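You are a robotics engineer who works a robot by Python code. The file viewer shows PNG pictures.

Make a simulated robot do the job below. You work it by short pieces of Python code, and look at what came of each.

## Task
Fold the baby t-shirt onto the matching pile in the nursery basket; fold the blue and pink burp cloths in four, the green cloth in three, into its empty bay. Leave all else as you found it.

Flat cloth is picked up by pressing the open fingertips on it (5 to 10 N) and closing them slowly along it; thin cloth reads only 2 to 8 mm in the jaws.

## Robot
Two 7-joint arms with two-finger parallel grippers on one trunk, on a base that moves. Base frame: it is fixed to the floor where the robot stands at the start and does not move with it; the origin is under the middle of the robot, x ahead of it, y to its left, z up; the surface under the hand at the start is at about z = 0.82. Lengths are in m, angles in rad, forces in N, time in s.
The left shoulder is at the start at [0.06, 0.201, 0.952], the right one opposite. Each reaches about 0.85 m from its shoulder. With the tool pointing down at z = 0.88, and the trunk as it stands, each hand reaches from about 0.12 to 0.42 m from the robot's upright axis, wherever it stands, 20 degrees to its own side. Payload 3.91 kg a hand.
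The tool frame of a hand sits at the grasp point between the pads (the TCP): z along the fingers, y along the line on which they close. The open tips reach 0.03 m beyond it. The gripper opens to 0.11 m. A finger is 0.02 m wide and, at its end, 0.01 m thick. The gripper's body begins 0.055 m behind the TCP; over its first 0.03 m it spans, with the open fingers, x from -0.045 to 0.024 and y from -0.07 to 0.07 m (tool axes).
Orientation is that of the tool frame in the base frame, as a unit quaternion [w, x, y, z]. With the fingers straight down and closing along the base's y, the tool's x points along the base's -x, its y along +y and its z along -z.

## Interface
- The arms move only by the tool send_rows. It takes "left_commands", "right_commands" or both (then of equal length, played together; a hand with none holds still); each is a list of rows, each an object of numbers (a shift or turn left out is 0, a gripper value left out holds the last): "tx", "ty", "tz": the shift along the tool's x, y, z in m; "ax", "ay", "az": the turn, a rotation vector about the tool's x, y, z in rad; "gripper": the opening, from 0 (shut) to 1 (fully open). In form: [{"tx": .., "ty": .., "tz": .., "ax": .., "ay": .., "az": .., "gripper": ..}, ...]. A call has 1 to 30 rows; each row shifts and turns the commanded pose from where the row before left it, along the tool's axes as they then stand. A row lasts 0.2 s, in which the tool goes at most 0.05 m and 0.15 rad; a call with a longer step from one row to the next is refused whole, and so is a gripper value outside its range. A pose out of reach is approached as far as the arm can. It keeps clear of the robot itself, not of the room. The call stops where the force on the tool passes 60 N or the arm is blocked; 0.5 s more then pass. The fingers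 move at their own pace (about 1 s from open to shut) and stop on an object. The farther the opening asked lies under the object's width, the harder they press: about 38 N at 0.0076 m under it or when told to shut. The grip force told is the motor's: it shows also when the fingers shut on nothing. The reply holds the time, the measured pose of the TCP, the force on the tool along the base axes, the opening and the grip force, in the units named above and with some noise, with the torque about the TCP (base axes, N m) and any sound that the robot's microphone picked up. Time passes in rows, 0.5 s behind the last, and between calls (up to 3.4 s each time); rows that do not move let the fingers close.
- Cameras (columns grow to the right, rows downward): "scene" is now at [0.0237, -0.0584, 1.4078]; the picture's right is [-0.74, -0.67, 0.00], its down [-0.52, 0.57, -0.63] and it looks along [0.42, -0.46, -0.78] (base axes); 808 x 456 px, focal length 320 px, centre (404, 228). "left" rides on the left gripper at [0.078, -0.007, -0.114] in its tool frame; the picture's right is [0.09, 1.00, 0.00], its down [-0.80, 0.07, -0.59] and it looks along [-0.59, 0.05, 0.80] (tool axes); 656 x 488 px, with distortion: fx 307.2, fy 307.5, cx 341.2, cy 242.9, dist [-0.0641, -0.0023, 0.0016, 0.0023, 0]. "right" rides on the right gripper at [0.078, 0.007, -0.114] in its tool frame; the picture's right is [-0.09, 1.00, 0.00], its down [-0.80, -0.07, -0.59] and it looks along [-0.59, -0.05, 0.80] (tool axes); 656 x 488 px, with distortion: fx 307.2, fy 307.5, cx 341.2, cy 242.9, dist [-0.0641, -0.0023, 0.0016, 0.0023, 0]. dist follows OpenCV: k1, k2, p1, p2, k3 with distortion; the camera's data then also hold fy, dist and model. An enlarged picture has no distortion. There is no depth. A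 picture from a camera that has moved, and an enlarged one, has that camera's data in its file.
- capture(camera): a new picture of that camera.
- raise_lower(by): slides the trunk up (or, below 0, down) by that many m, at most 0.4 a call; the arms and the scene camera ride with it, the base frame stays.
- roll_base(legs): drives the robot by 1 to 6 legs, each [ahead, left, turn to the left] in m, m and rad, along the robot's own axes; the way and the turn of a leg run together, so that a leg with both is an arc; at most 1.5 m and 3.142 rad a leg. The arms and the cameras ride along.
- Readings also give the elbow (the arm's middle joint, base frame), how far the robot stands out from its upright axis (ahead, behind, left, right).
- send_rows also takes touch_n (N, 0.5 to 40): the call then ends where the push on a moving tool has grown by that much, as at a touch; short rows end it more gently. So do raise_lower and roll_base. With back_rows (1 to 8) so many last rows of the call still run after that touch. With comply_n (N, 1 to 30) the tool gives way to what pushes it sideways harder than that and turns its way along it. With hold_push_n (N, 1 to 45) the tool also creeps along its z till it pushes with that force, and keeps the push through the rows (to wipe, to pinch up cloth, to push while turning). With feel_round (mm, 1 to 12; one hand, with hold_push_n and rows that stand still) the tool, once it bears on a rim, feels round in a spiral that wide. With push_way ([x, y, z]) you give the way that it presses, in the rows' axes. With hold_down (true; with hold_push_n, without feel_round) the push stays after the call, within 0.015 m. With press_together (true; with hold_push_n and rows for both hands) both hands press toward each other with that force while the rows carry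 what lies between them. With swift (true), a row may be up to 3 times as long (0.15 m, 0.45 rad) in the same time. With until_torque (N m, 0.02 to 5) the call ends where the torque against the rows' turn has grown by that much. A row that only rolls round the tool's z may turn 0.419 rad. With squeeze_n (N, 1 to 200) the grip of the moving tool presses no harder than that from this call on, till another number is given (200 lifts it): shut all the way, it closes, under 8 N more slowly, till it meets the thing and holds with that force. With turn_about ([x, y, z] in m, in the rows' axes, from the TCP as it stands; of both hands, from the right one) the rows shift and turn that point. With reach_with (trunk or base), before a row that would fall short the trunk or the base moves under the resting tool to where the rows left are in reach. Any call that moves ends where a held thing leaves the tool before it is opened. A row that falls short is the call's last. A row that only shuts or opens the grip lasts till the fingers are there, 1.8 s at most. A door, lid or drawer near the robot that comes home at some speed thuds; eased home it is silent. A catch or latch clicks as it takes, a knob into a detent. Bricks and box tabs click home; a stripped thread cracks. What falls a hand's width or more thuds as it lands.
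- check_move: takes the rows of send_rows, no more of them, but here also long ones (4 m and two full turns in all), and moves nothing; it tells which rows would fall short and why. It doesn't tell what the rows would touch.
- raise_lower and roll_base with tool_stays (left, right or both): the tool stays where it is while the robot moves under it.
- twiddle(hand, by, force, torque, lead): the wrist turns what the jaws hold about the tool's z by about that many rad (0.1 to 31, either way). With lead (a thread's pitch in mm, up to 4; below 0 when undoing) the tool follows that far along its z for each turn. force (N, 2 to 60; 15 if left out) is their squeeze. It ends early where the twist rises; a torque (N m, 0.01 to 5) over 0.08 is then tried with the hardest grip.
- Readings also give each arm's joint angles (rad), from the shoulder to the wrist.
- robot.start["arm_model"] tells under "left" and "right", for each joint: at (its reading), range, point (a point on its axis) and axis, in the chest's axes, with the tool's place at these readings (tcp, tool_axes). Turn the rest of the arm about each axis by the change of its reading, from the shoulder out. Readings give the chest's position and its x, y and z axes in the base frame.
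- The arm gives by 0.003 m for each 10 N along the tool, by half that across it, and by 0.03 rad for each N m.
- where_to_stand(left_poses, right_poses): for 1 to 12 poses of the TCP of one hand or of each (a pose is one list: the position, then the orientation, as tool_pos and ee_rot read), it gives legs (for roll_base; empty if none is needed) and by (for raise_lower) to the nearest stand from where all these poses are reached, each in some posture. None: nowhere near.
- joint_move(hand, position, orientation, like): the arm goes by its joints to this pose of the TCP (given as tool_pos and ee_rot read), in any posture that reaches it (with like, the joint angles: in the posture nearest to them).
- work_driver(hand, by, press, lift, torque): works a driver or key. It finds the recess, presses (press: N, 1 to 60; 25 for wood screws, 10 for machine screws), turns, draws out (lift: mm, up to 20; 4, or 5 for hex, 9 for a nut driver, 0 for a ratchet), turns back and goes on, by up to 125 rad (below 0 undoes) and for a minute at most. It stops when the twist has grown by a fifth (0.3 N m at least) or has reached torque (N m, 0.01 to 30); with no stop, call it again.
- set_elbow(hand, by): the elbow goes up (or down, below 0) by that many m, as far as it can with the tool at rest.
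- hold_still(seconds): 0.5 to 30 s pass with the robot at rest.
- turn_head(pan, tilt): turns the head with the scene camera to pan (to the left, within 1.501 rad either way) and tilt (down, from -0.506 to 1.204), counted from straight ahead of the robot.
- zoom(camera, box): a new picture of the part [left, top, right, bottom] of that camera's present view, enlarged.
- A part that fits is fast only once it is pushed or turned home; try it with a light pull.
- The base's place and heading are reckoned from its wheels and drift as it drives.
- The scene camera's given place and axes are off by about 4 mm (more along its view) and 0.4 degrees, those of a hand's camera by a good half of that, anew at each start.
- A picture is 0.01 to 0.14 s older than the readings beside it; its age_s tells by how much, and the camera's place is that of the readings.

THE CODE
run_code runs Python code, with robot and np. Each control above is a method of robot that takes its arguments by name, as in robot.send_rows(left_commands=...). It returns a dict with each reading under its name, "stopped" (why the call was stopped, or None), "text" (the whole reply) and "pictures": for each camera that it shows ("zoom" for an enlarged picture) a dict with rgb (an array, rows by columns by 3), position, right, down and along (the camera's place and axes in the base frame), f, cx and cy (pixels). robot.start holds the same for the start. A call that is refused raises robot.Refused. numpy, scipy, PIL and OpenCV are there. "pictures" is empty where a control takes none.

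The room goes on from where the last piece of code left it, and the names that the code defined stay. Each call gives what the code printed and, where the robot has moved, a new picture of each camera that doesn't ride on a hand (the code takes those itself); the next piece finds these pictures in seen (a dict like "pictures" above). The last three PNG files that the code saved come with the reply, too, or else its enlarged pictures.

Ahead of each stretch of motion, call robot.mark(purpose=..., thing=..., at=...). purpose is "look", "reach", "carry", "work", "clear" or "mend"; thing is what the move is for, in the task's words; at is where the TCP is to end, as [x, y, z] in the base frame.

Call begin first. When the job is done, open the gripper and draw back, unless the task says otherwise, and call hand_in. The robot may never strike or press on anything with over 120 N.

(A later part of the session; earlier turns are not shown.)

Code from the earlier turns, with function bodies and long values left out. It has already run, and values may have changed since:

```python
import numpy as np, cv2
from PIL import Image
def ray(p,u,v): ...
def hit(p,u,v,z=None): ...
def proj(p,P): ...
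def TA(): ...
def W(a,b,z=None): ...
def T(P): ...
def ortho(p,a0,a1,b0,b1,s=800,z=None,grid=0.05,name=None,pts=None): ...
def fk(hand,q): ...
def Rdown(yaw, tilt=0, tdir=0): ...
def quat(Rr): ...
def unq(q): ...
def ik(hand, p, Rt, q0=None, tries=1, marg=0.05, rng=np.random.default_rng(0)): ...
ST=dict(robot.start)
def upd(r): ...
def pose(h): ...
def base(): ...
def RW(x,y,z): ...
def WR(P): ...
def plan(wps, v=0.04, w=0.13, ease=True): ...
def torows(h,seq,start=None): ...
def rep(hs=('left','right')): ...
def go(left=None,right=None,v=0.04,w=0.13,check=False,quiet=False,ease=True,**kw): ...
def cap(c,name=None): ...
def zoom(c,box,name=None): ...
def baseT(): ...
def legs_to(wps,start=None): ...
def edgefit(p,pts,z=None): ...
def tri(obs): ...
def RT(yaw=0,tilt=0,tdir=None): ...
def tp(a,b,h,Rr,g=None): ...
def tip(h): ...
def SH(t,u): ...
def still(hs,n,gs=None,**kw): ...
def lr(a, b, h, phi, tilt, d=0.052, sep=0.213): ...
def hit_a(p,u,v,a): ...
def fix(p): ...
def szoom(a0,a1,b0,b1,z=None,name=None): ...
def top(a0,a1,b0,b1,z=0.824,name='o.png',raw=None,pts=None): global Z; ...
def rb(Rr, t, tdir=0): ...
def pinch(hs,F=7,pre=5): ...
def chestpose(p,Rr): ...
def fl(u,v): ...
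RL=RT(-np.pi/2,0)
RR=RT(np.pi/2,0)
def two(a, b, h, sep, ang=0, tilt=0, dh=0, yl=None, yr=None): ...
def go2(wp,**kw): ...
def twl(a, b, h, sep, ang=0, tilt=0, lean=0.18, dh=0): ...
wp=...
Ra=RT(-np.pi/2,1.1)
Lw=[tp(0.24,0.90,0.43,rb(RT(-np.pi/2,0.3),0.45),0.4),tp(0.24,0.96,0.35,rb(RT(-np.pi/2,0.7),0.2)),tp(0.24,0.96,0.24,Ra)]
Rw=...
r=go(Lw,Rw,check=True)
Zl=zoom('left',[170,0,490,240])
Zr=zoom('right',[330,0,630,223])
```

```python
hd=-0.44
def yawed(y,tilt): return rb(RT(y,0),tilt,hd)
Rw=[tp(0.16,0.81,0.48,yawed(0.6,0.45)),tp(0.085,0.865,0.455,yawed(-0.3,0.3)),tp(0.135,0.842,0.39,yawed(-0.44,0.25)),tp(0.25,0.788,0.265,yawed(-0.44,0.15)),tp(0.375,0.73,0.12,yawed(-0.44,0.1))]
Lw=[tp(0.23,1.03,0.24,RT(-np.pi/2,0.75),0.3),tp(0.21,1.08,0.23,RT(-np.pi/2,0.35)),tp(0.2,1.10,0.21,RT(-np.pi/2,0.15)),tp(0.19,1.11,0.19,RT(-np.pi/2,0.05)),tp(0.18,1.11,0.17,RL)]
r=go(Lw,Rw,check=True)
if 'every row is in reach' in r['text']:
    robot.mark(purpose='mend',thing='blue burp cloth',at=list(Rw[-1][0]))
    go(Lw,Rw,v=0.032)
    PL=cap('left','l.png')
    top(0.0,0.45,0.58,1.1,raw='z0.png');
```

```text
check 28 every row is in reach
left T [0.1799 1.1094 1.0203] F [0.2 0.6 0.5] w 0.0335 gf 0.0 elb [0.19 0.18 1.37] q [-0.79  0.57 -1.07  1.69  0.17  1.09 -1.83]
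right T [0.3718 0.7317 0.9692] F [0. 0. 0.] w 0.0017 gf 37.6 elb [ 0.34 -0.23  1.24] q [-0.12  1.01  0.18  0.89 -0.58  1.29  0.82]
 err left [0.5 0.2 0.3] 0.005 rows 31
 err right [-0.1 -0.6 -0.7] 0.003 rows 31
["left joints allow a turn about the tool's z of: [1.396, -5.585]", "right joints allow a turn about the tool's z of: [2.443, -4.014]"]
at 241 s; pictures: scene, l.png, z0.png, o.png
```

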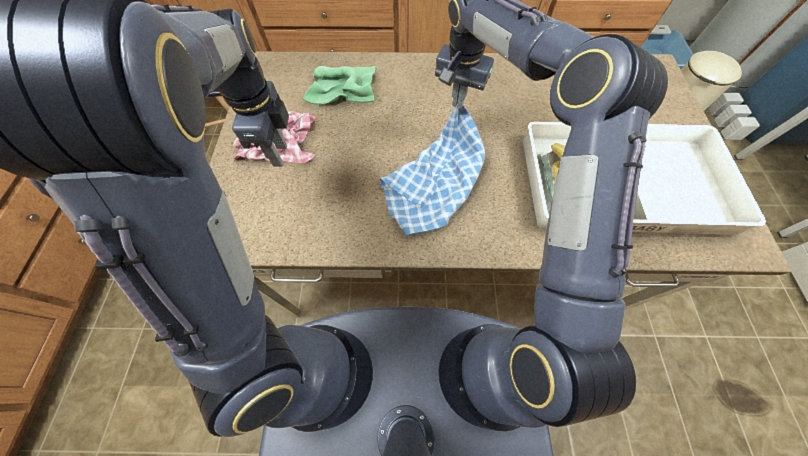

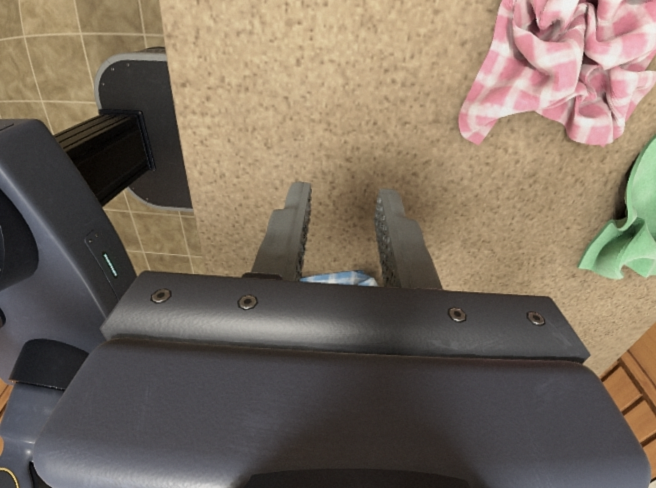

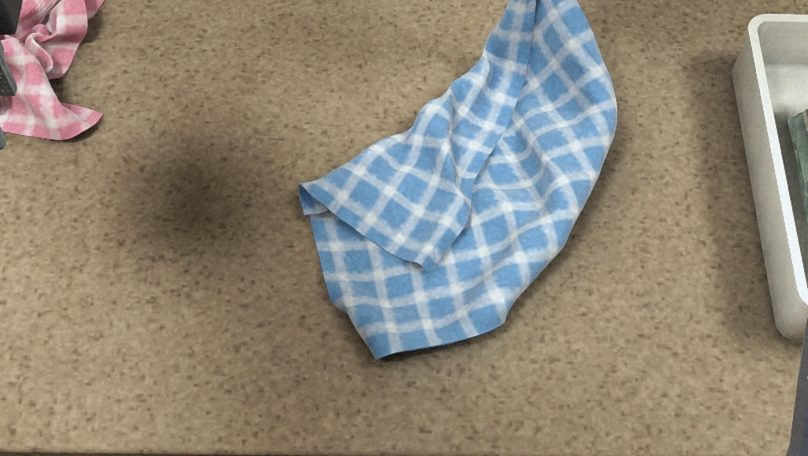

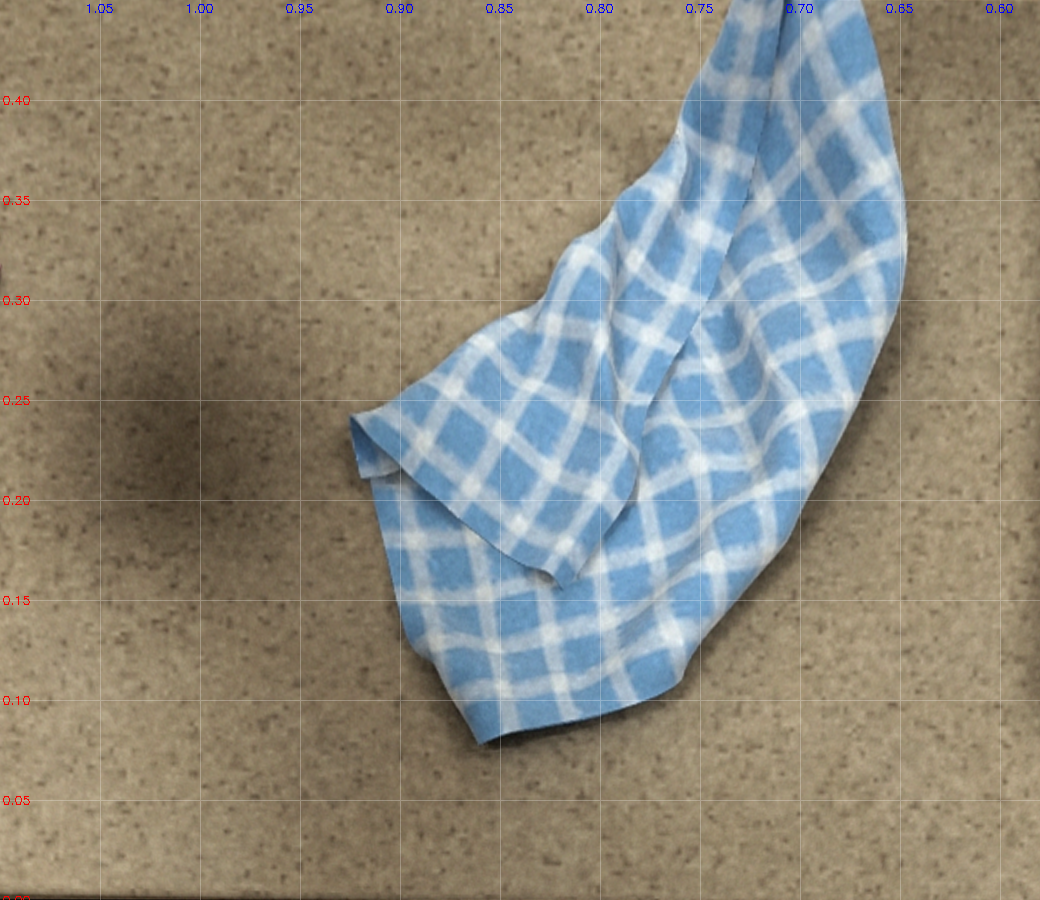

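```python
Rc=RT(-0.65,0)
Lw=[tp(0.177,0.87,0.09,RT(-0.8,0),0.3),tp(0.177,0.82,0.04,Rc,0.3)]
r=go(Lw,check=True)
if 'every row is in reach' in r['text']:
    robot.mark(purpose='mend',thing='blue burp cloth',at=list(Lw[-1][0]))
    go(Lw,v=[0.04,0.025])
    PL=cap('left','l.png')
    ortho(PL,0.11,0.25,0.75,0.89,s=5000,z=0.827,name='o.png',grid=0.01,pts=[(0.177,0.82)]);
    Zl=zoom('left',[260,110,420,230]); Image.fromarray(Zl['rgb'][::-1,::-1]).save('z1.png')
```

```text
check 10 every row is in reach
left T [0.1761 0.8204 0.8908] F [0.  0.8 0.4] w 0.0335 gf 0.0 elb [ 0.19 -0.03  1.27] q [-1.14  1.22 -0.96  1.56  0.72  0.98 -0.6 ]
 err left [ 0.2 -1.   0.8] 0.005 rows 11
["left joints allow a turn about the tool's z of: [3.491, -3.142]"]
at 244 s; pictures: scene, l.png, o.png, z1.png
```

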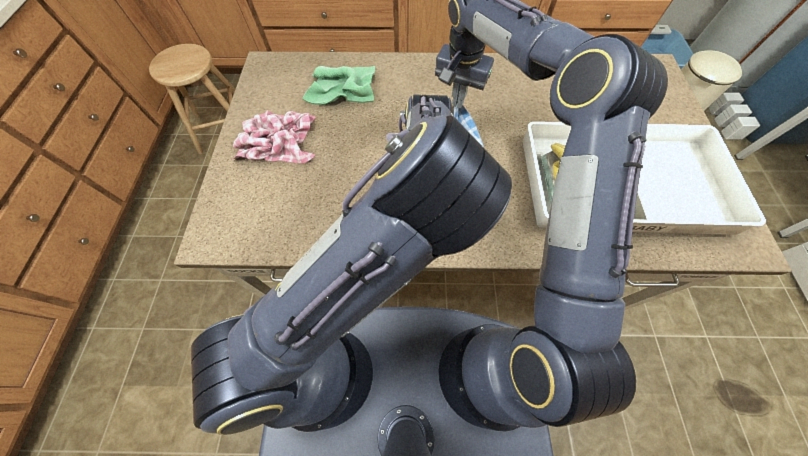

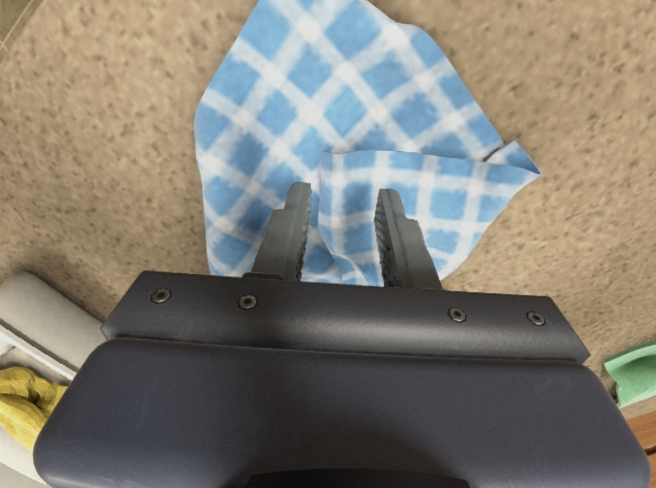

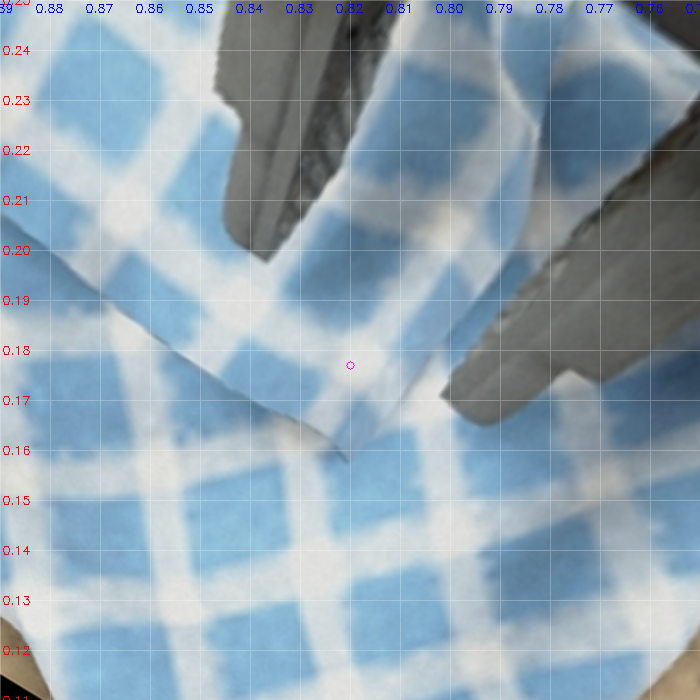

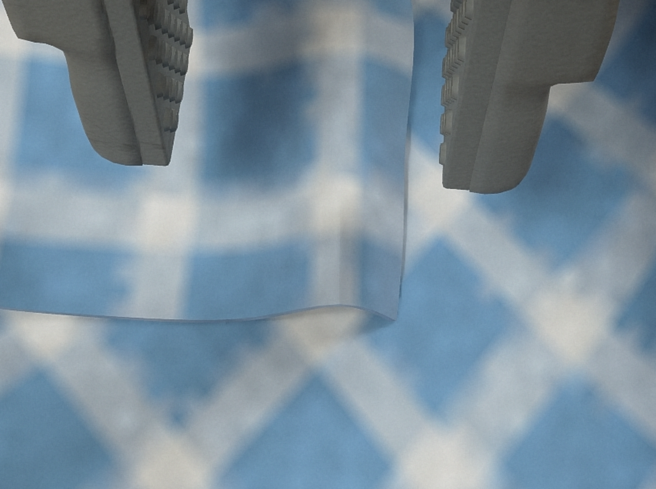

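```python
go([tp(0.178,0.8205,0.008,Rc)],v=0.014,quiet=True)
pinch(['left'],F=4)
go([tp(0.18,0.828,0.045,Rc)],v=0.014)
PL=cap('left','l.png'); PR=cap('right','r.png')
```

```text
left tip [0.1778 0.8198 0.0023] w 0.0023 gf 35.7 F [1.3, -0.1, 3.5]
left T [0.18   0.8287 0.8945] F [0.1 0.8 0.2] w 0.0023 gf 35.6 elb [ 0.2  -0.02  1.27] q [-1.12  1.19 -0.96  1.57  0.7   0.98 -0.61]
 err left [-0.5 -0.4 -0.5] 0.003 rows 5
["left joints allow a turn about the tool's z of: [3.491, -3.316]"]
at 254 s; pictures: scene, l.png, r.png
```

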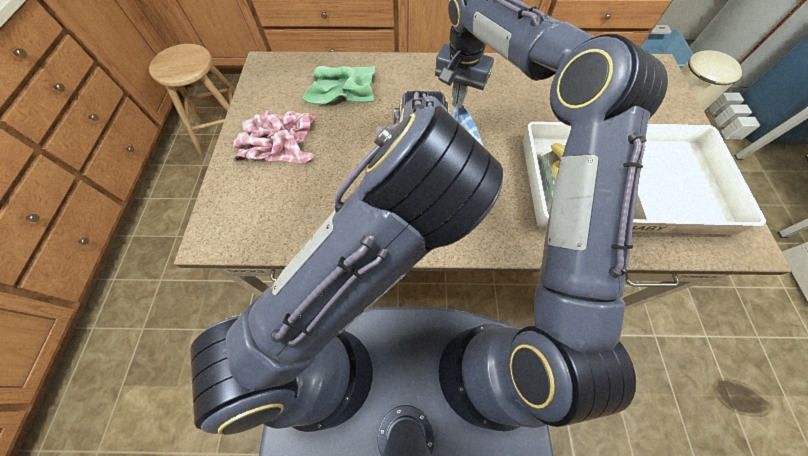

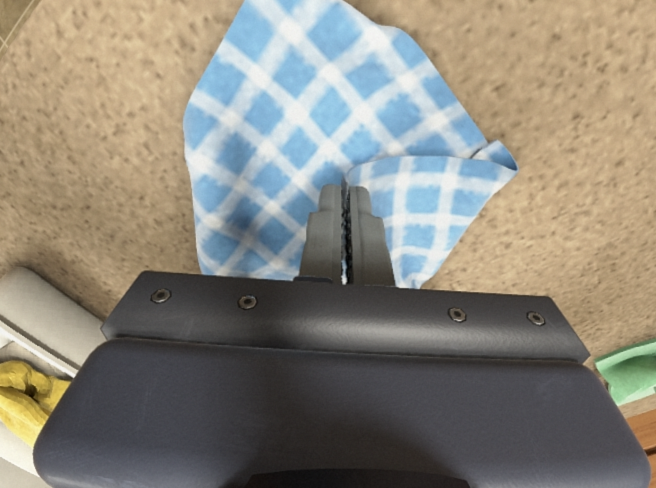

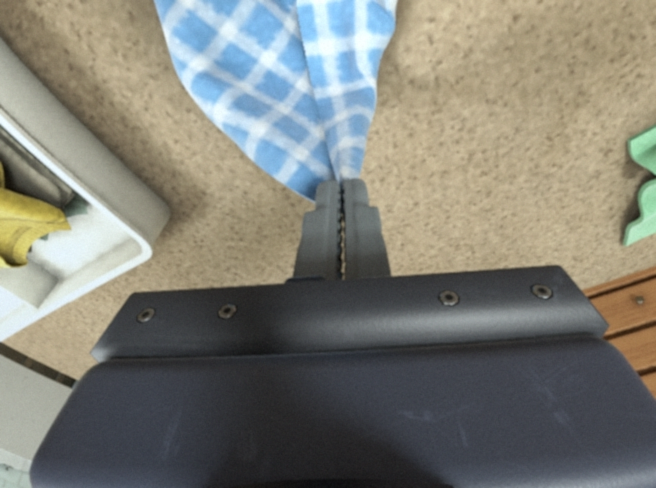

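```python
wp=[(tp(0.20,0.90,0.13,RT(-0.95,0)),tp(0.365,0.725,0.19,rb(RT(0.2,0),0.15))),
    (tp(0.255,0.98,0.25,rb(RT(-1.3,0),0.25)),tp(0.345,0.715,0.28,rb(RT(0.9,0),0.3))),
    two(0.32,0.86,0.345,0.298,0,0.45)]
robot.mark(purpose='mend',thing='blue burp cloth',at=list(wp[-1][0][0]))
go2(wp,v=0.033)
PL=cap('left','l.png'); PR=cap('right','r.png')
Z=zoom('scene',[250,0,560,175],'z0.png')
```

```text
check 17 every row is in reach
left T [0.3068 1.0091 1.1917] F [0.9 1.1 0.2] w 0.0023 gf 35.7 elb [0.18 0.14 1.37] q [-0.94  0.65 -1.09  1.18  0.23  1.15 -1.6 ]
right T [0.307  0.7111 1.1915] F [-1.2 -0.2  0.2] w 0.0016 gf 37.6 elb [ 0.22 -0.3   1.34] q [-0.    0.51  0.57  1.18 -0.79  1.31 -1.04]
 err left [-0.  -0.2 -0.3] 0.005 rows 17
 err right [-0.1 -0.  -0.5] 0.005 rows 17
["left joints allow a turn about the tool's z of: [1.571, -5.061]", "right joints allow a turn about the tool's z of: [4.189, -2.094]"]
at 261 s; pictures: scene, l.png, r.png, z0.png
```

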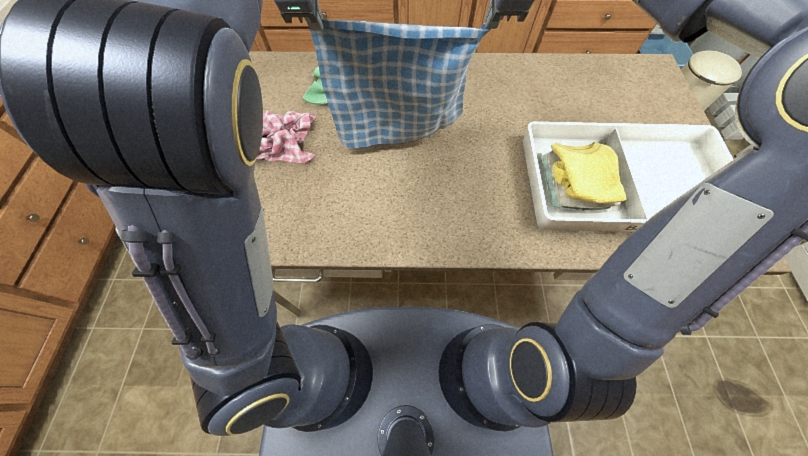

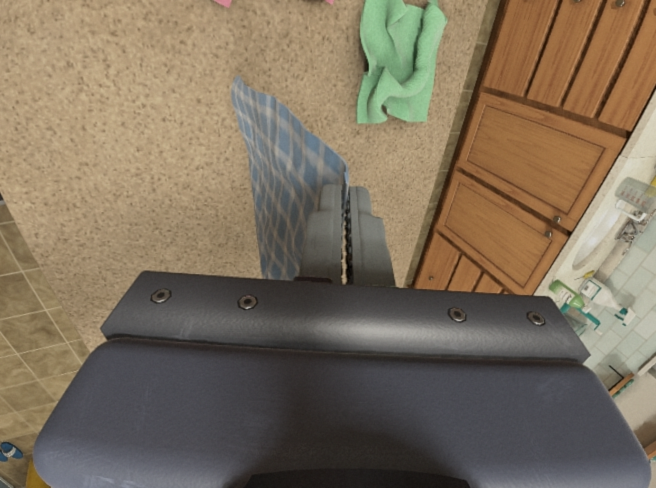

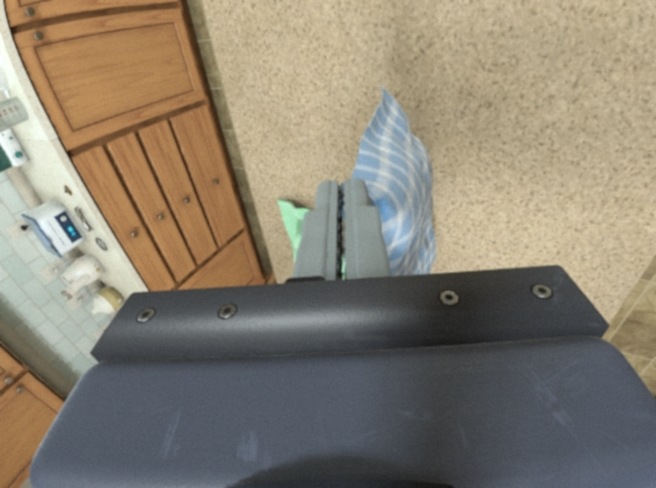

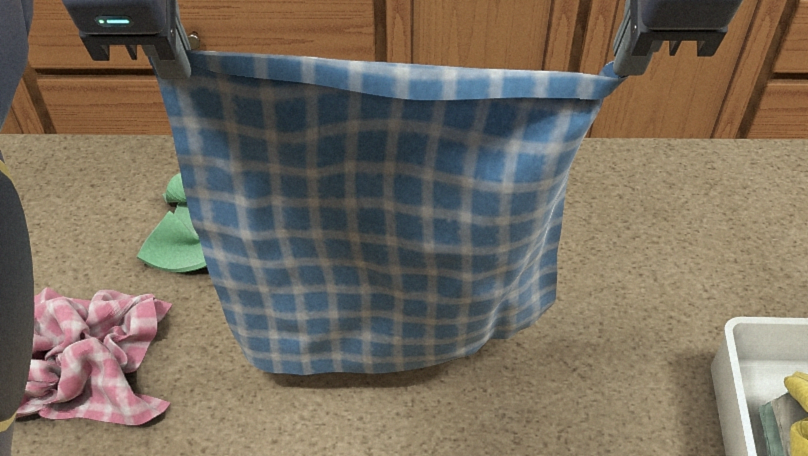

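```python
wp=[two(0.315,0.86,0.325,0.298,0,0.42),two(0.275,0.86,0.295,0.298,0,0.35),two(0.185,0.86,0.228,0.298,0,0.2),two(0.075,0.86,0.145,0.298,0,0.0),two(-0.01,0.86,0.10,0.298,0,-0.15)]
robot.mark(purpose='work',thing='blue burp cloth',at=list(wp[-1][0][0]))
go2(wp,v=[0.02,0.026,0.03,0.03,0.03])
PL=cap('left','l.png'); PR=cap('right','r.png')
top(0.0,0.4,0.62,1.1);
```

```text
check 15 every row is in reach
left T [-0.006   1.0086  0.9508] F [0.2 0.9 0. ] w 0.0023 gf 35.5 elb [0.1  0.16 1.39] q [-1.32  0.5  -1.17  2.31  0.18  0.85 -1.53]
right T [-0.0055  0.7103  0.9499] F [-0.2 -0.1 -0.1] w 0.0017 gf 38.2 elb [ 0.15 -0.33  1.36] q [ 0.18  0.28  0.56  2.31 -0.52  0.95 -0.79]
 err left [ 0.6 -0.1  1.1] 0.003 rows 15
 err right [0.5 0.4 0.2] 0.005 rows 15
["left joints allow a turn about the tool's z of: [1.92, -4.712]", "right joints allow a turn about the tool's z of: [4.014, -2.967]"]
at 265 s; pictures: scene, l.png, r.png, o.png
```

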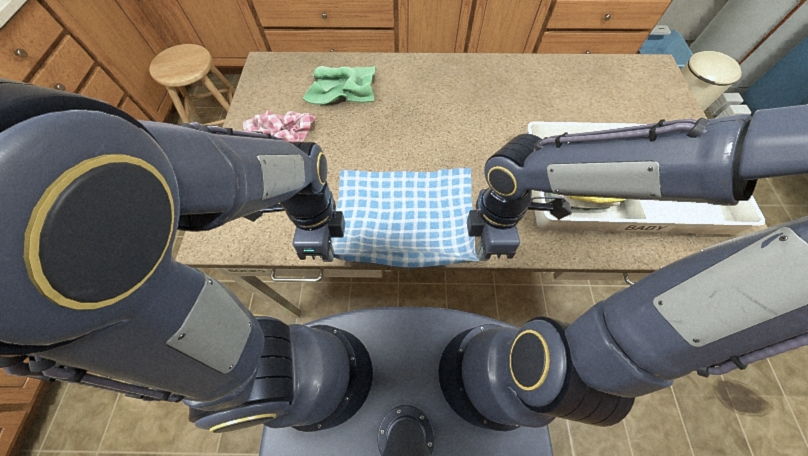

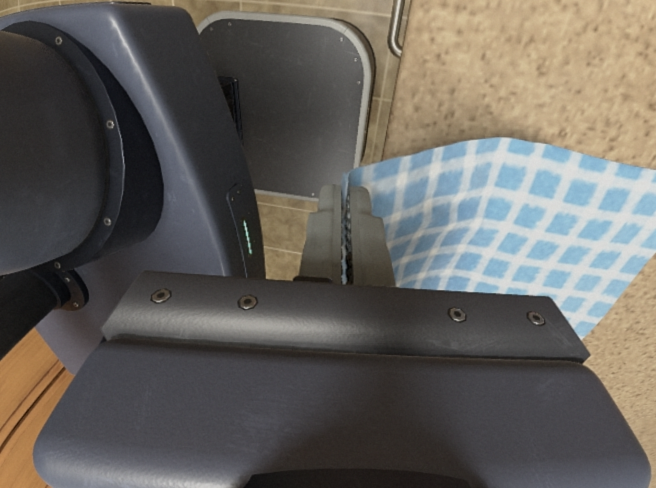

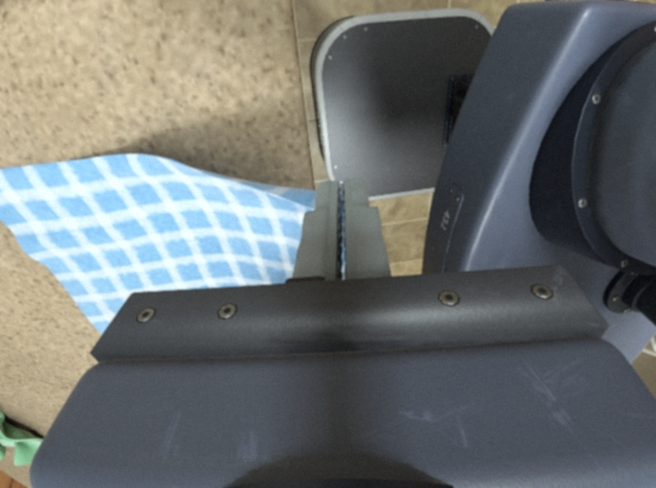

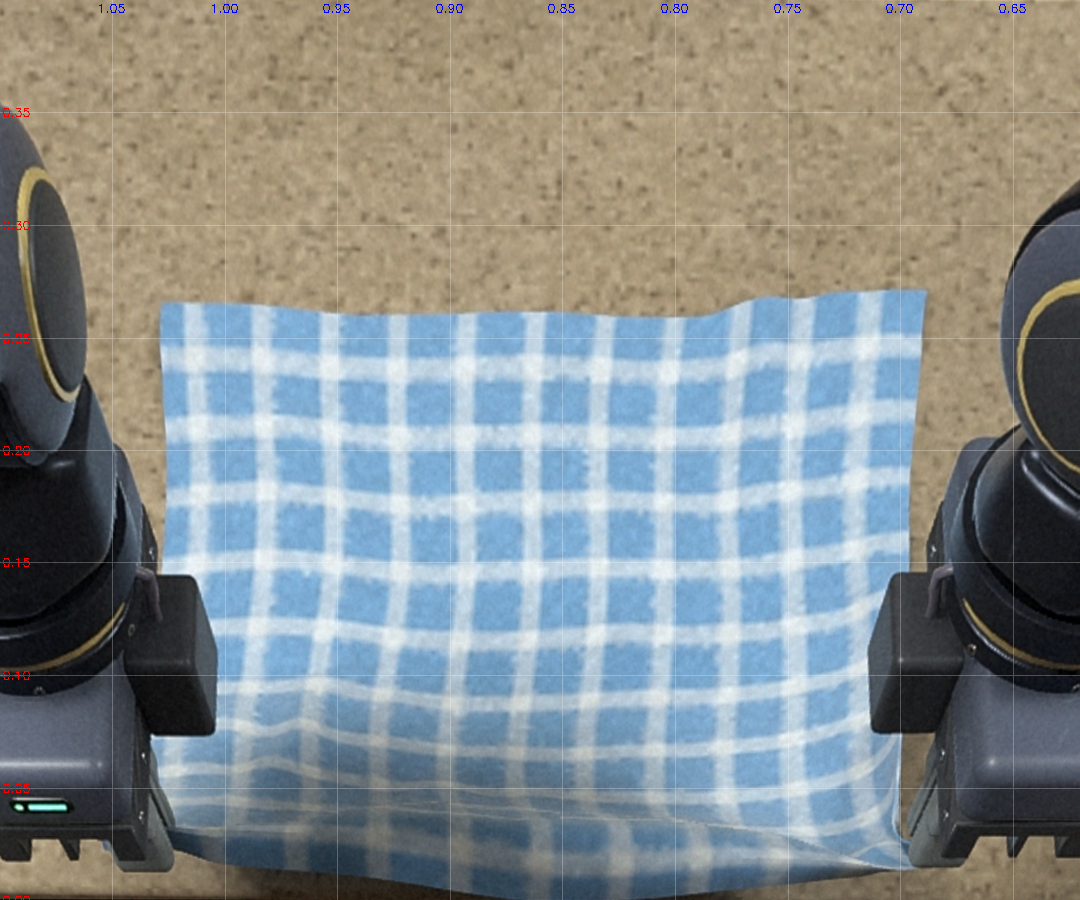

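```python
bc=0.856
wp=[two(0.07,bc,0.118,0.298,0,-0.2),two(0.163,bc,0.088,0.298,0.01,-0.3),two(0.219,bc,0.043,0.298,0.02,-0.42),two(0.246,bc,0.015,0.298,0.03,-0.5)]
robot.mark(purpose='work',thing='blue burp cloth',at=list(wp[-1][0][0]))
go2(wp,v=[0.032,0.032,0.028,0.018],quiet=True)
robot.mark(purpose='clear',thing='blue burp cloth',at=list(W(0.28,1.01,0.95)))
still(['left','right'],2,gs=[0.1,0.17])
wp=[two(0.27,bc,0.016,0.298,0.03,-0.5),two(0.292,bc,0.03,0.298,0.03,-0.42),two(0.285,bc,0.10,0.30,0,-0.1)]
go2(wp,v=[0.014,0.02,0.035])
PL=cap('left','l.png'); PR=cap('right','r.png')
top(0.0,0.4,0.62,1.1);
```

```text
check 12 every row is in reach
check 7 every row is in reach
left T [0.2885 1.0061 0.9503] F [-0.4  0.4  0.7] w 0.0189 gf 0.0 elb [0.3  0.11 1.28] q [-0.59  1.02 -0.85  1.21  0.36  1.25 -1.68]
right T [0.2879 0.7061 0.9499] F [ 0.  -0.2 -0.1] w 0.0187 gf 0.2 elb [ 0.32 -0.29  1.25] q [ 0.08  0.89  0.41  1.21 -0.66  1.34 -1.1 ]
 err left [-0.3  0.3  0.4] 0.005 rows 7
 err right [-0.  -0.1  0. ] 0.003 rows 7
["left joints allow a turn about the tool's z of: [1.745, -5.061]", "right joints allow a turn about the tool's z of: [4.887, -2.094]"]
at 272 s; pictures: scene, l.png, r.png, o.png
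```

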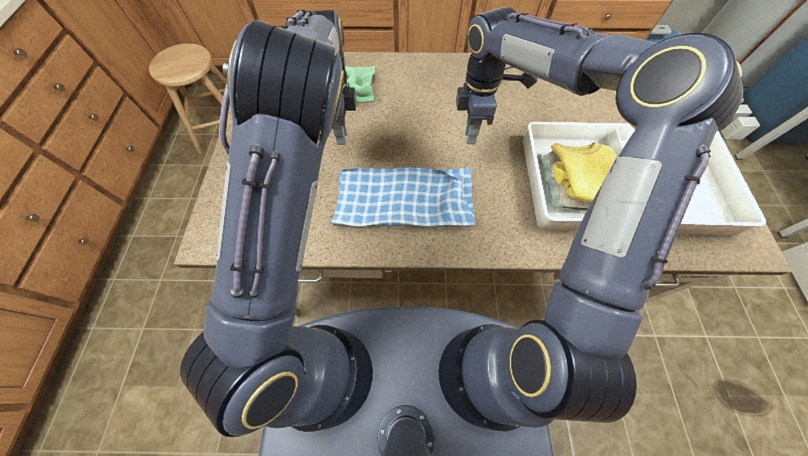

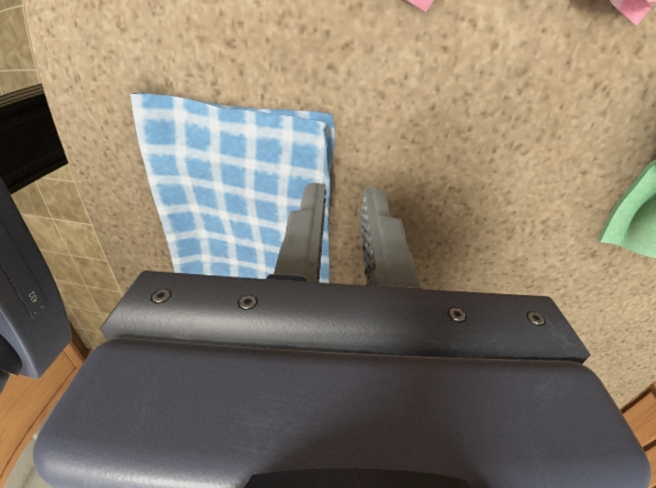

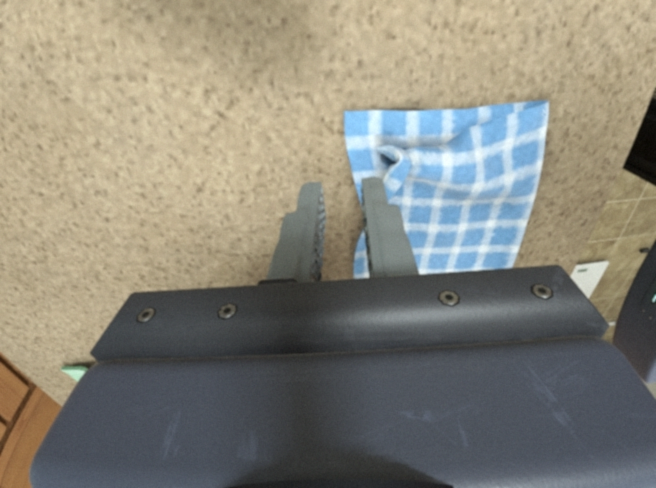

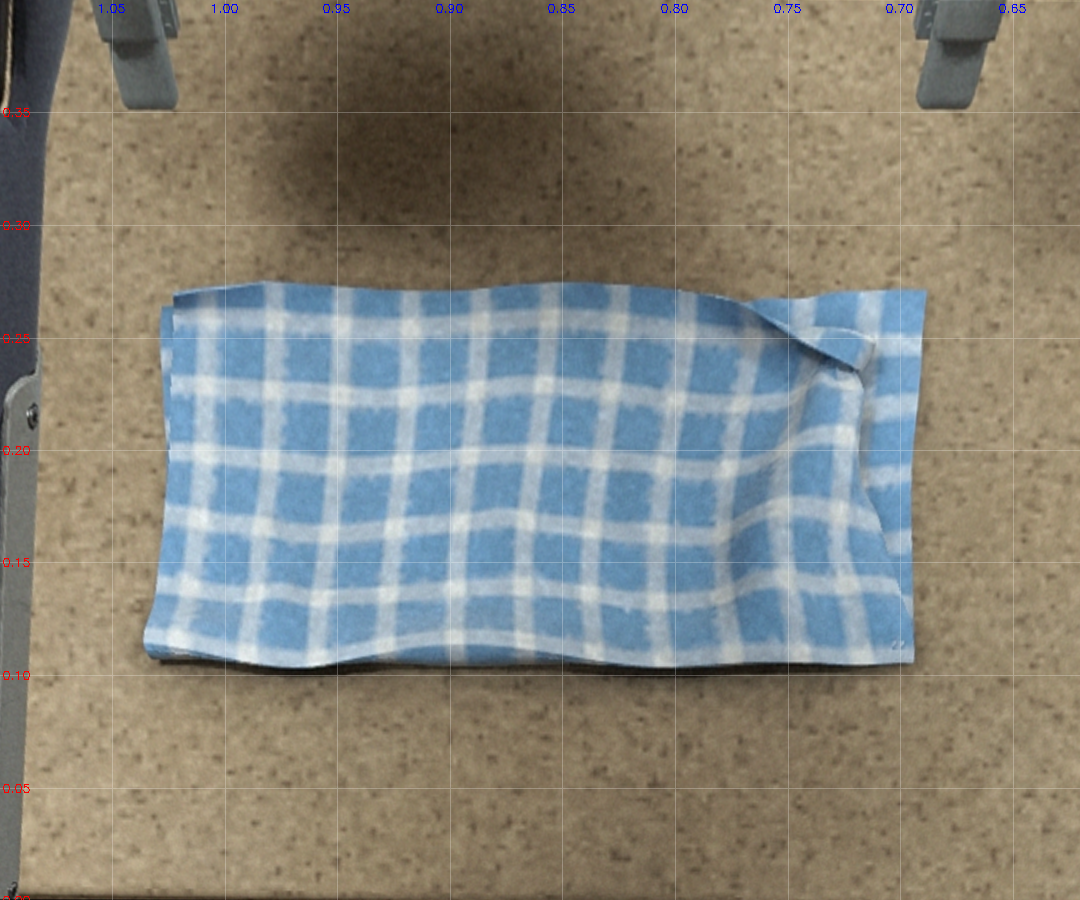

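```python
Zr=zoom('right',[330,90,470,194]); Image.fromarray(Zr['rgb'][::-1,::-1]).save('r.png')
Z=szoom(0.2,0.29,0.68,0.8,0.825,'z0.png')
Zl=zoom('left',[250,80,390,184]); Image.fromarray(Zl['rgb'][::-1,::-1]).save('l.png')
```

```text
at 272 s; pictures: r.png, z0.png, l.png
```

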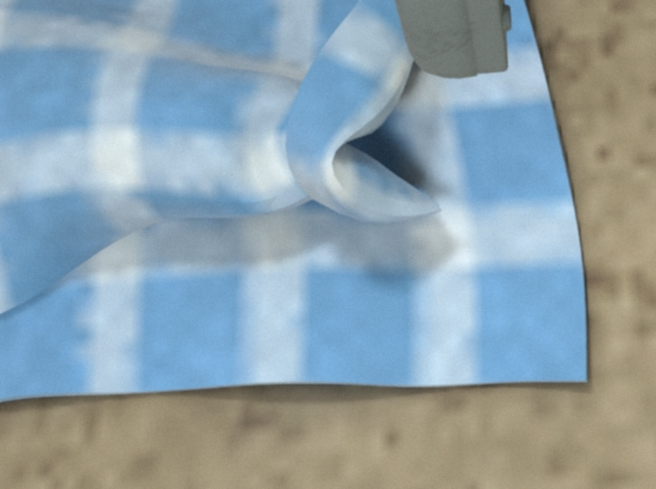

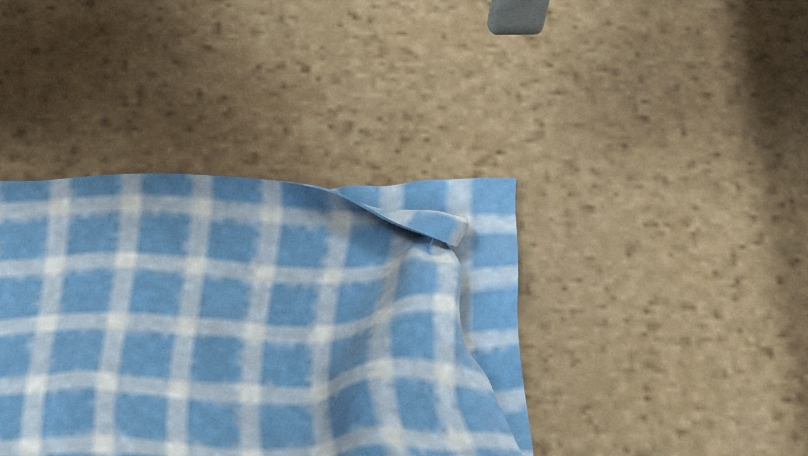

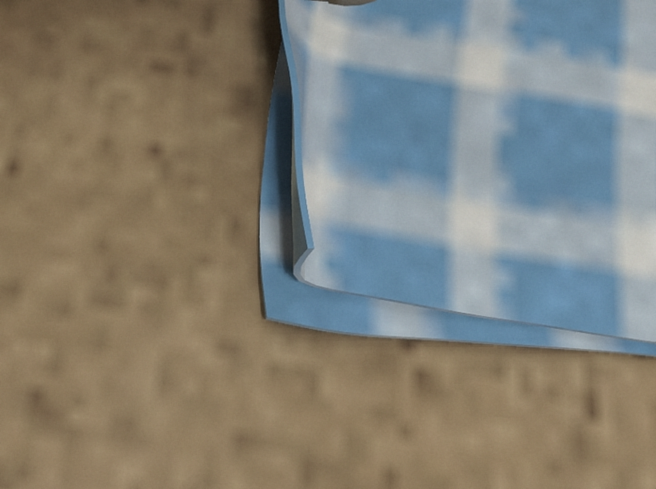

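```python
X,res=tri([(Z,455,243),(Zr,655-335,488-170)]); print(T(X),res)
X2,res=tri([(Z,467,220),(Zr,655-440,488-210)]); print(T(X2),res)
robot.mark(purpose='mend',thing='blue burp cloth',at=list(W(0.255,0.70,0.86)))
go(right=[tp(0.24,0.72,0.04,RR,0.33),tp(0.238,0.721,0.0045,RR,0.33)],v=[0.03,0.015],quiet=True)
still(['right'],3,gs=[0.15,0,0]); print(ST['right_grip_width'],ST['right_grasp_force'])
go(right=[tp(0.247,0.711,0.008,RR),tp(0.26,0.698,0.006,RR)],v=0.01)
PR=cap('right','r.png'); top(0.05,0.33,0.62,1.06);
```

```text
[0.23048577 0.71992238 0.8336259 ] [0.001 0.001]
[0.24740405 0.71271271 0.82691862] [0.0015 0.0015]
0.0027 37.8
right T [0.259  0.6973 0.8557] F [-0.2 -0.1 -0.1] w 0.0027 gf 38.5 elb [ 0.32 -0.31  1.24] q [ 0.15  0.92  0.36  1.5  -0.8   0.96 -0.96]
 err right [ 1.2 -0.4 -0.3] 0.004 rows 5
["right joints allow a turn about the tool's z of: [5.236, -2.269]"]
at 282 s; pictures: scene, r.png, o.png
```

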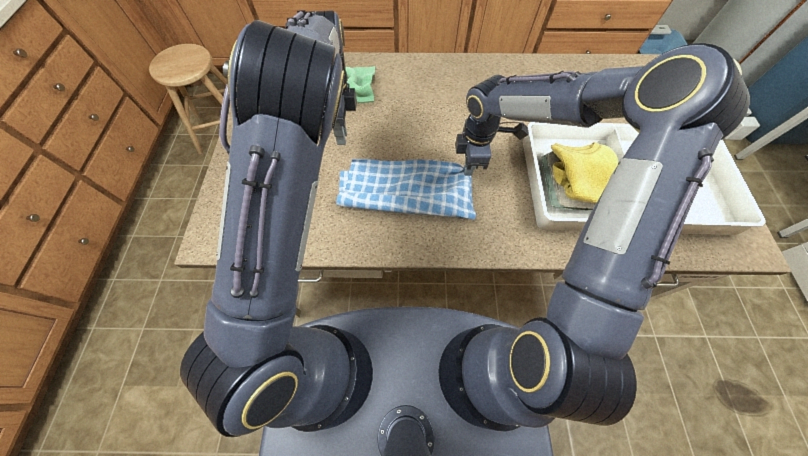

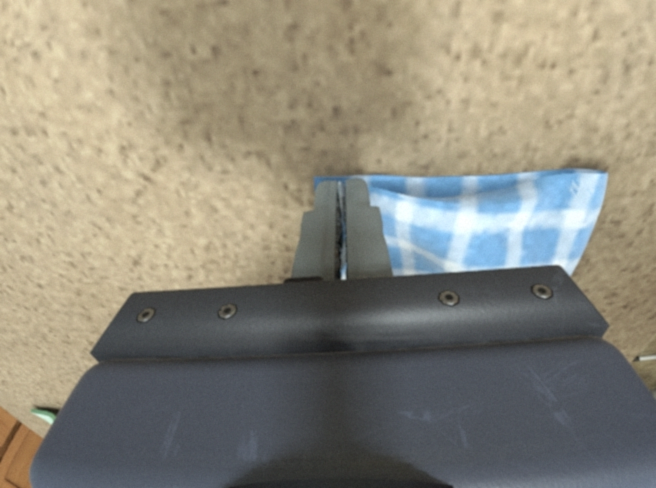

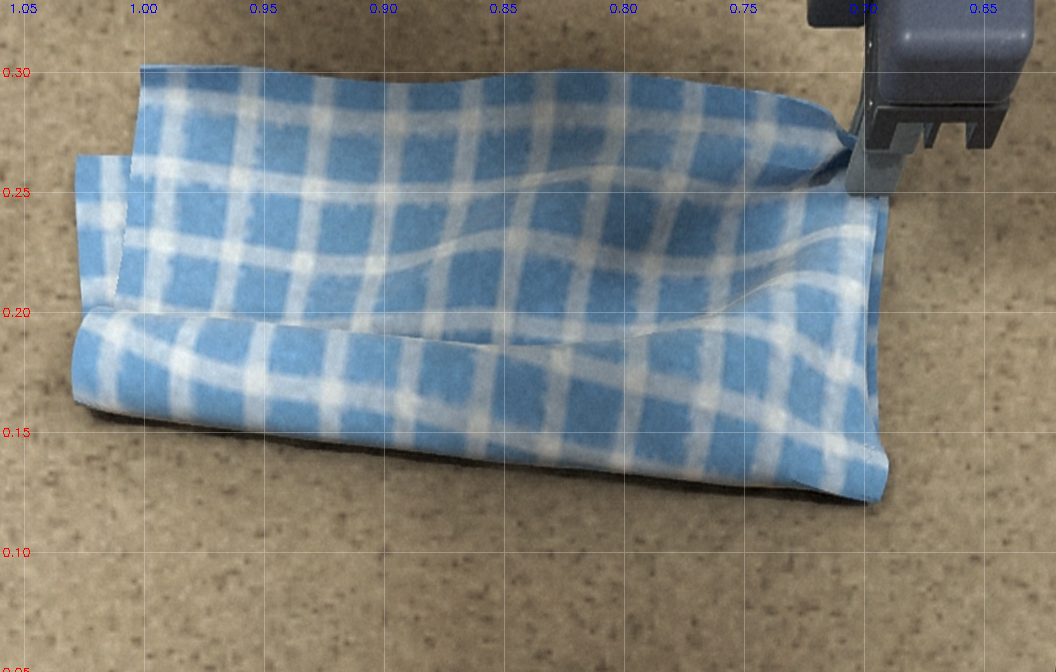

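```python
robot.mark(purpose='mend',thing='blue burp cloth',at=list(W(0.29,0.988,0.85)))
PL=cap('left'); print(T(hit(PL,*proj(PL,W(0.302,1.002,0.826)),0.826)))
go([tp(0.289,0.99,0.04,RL,0.33)],v=0.03,quiet=True)
PL=cap('left','l.png'); ortho(PL,0.22,0.36,0.92,1.06,s=5000,z=0.824,name='o.png',grid=0.01,pts=[(0.289,0.989)]);
```

```text
[0.30200712 1.00202887 0.826     ]
at 284 s; pictures: scene, l.png, o.png
```

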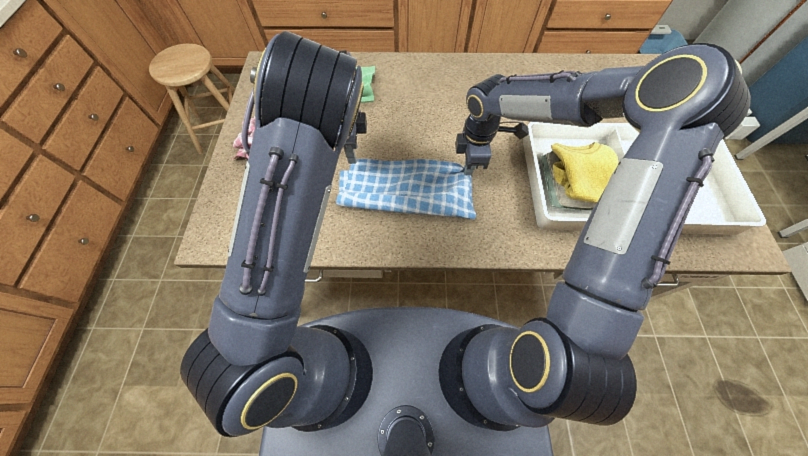

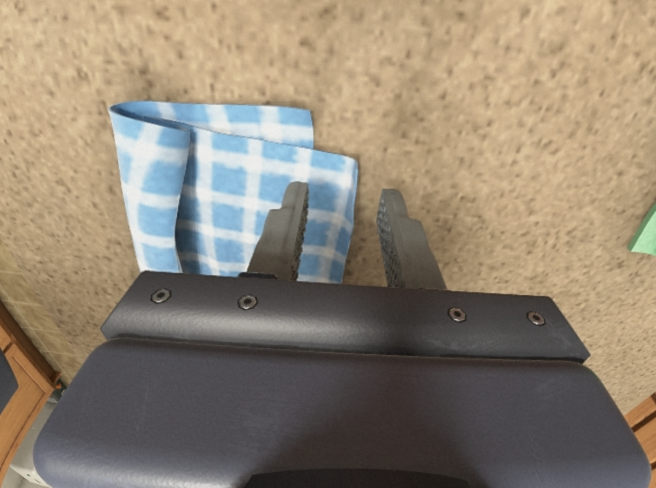

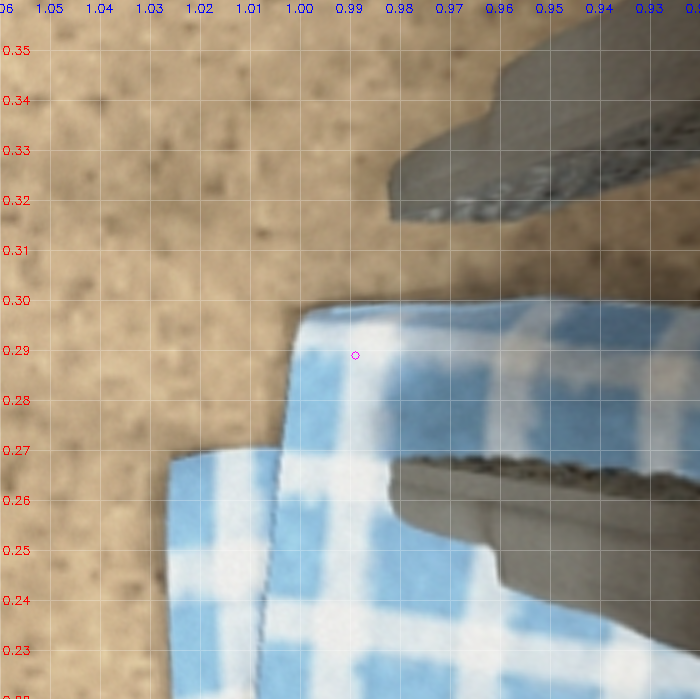

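```python
go([tp(0.293,0.988,0.007,RL,0.21)],v=0.012,quiet=True)
pinch(['left'],F=5,pre=4)
wp=[(tp(0.27,0.993,0.04,RL),tp(0.245,0.70,0.04,RR)),two(0.16,0.858,0.105,0.294,0,-0.1),two(0.045,0.86,0.12,0.294,0,-0.15)]
go2(wp,v=[0.02,0.03,0.03])
PL=cap('left','l.png'); PR=cap('right','r.png')
top(0.0,0.4,0.62,1.1);
```

```text
left tip [0.2936 0.9882 0.0017] w 0.0018 gf 38.0 F [0.3, 1.2, 4.6]
check 12 every row is in reach
left T [0.0475 1.0054 0.9664] F [0.  0.8 0.4] w 0.0018 gf 37.9 elb [0.13 0.15 1.39] q [-1.18  0.56 -1.09  2.12  0.2   0.95 -1.56]
right T [0.0503 0.7127 0.9696] F [ 0.   0.1 -0.4] w 0.0027 gf 37.8 elb [ 0.18 -0.33  1.35] q [ 0.18  0.36  0.55  2.1  -0.51  1.08 -0.85]
 err left [ 2.5 -0.7 -3.3] 0.005 rows 12
 err right [-0.2  0.8 -0.1] 0.005 rows 12
["left joints allow a turn about the tool's z of: [1.92, -5.585]", "right joints allow a turn about the tool's z of: [4.189, -2.793]"]
at 293 s; pictures: scene, l.png, r.png, o.png
```

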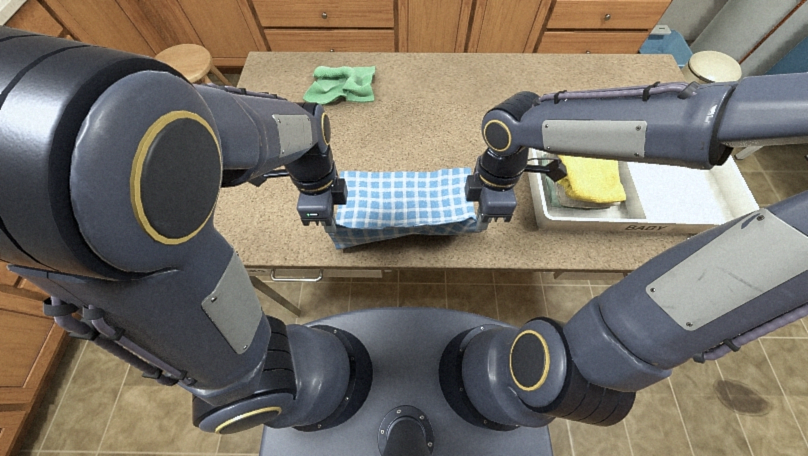

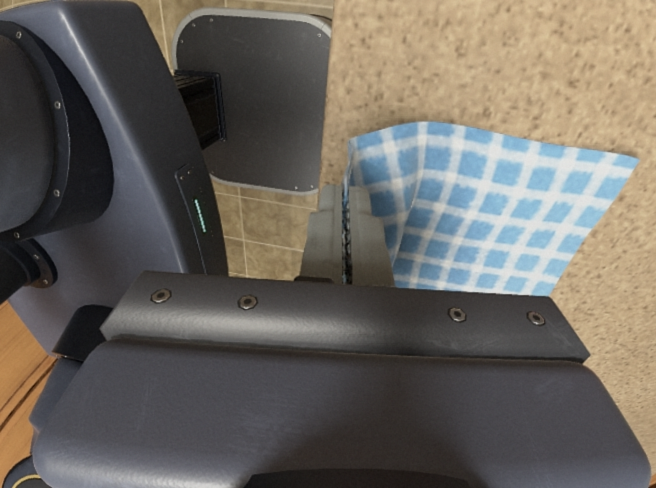

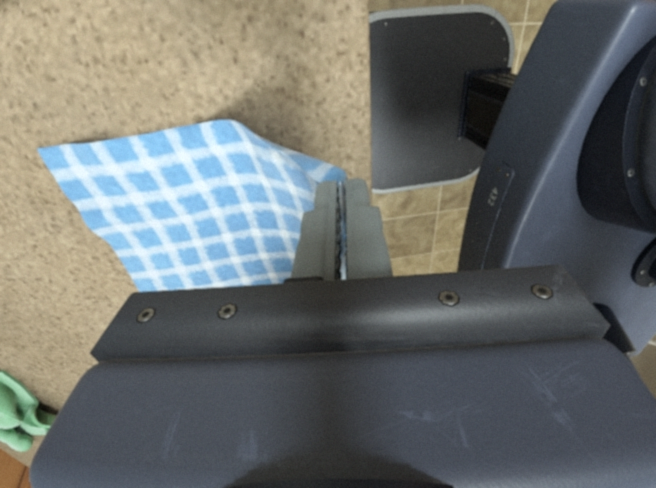

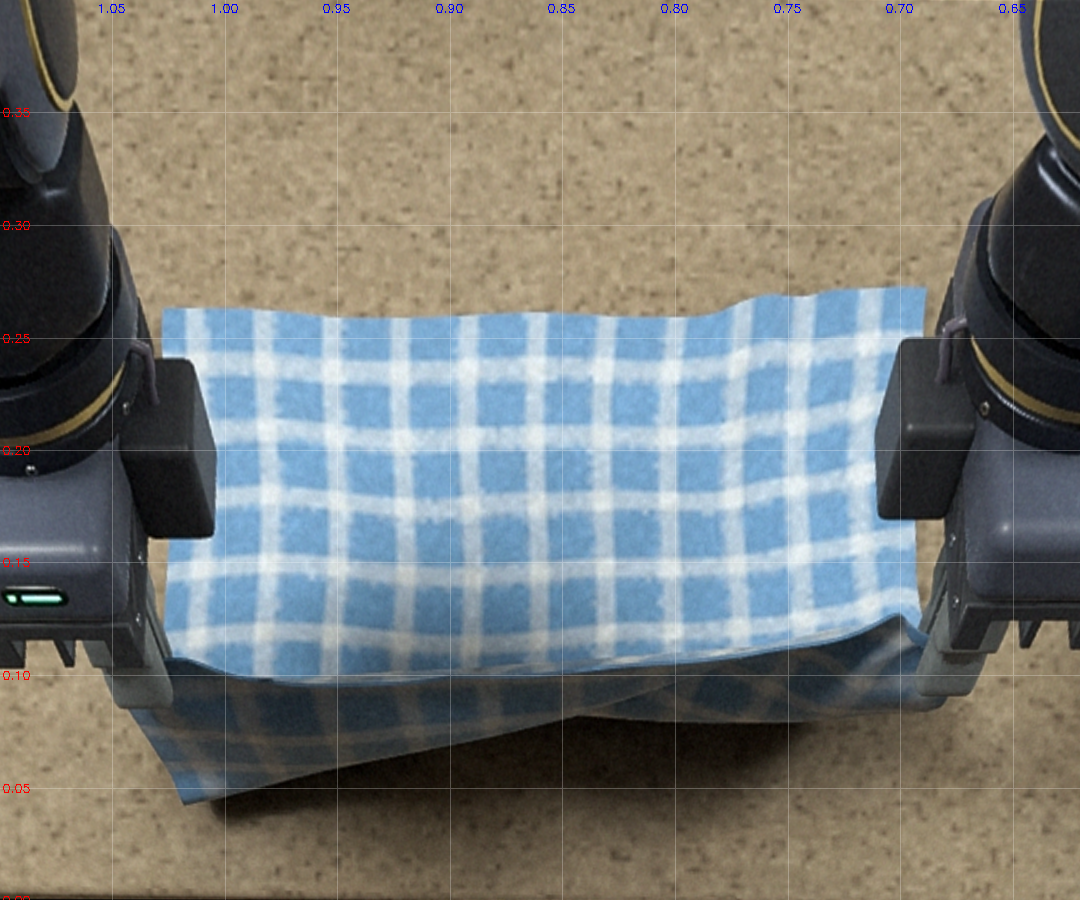

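```python
bc=0.861
wp=[two(0.10,bc,0.118,0.295,0,-0.2),two(0.165,bc,0.088,0.295,0.01,-0.3),two(0.217,bc,0.043,0.295,0.02,-0.42),two(0.242,bc,0.015,0.295,0.025,-0.5)]
robot.mark(purpose='work',thing='blue burp cloth',at=list(wp[-1][0][0]))
go2(wp,v=[0.028,0.028,0.025,0.016],quiet=True)
PL=cap('left','l.png'); PR=cap('right','r.png')
top(0.0,0.4,0.62,1.1);
```

```text
check 12 every row is in reach
at 296 s; pictures: scene, l.png, r.png, o.png
```

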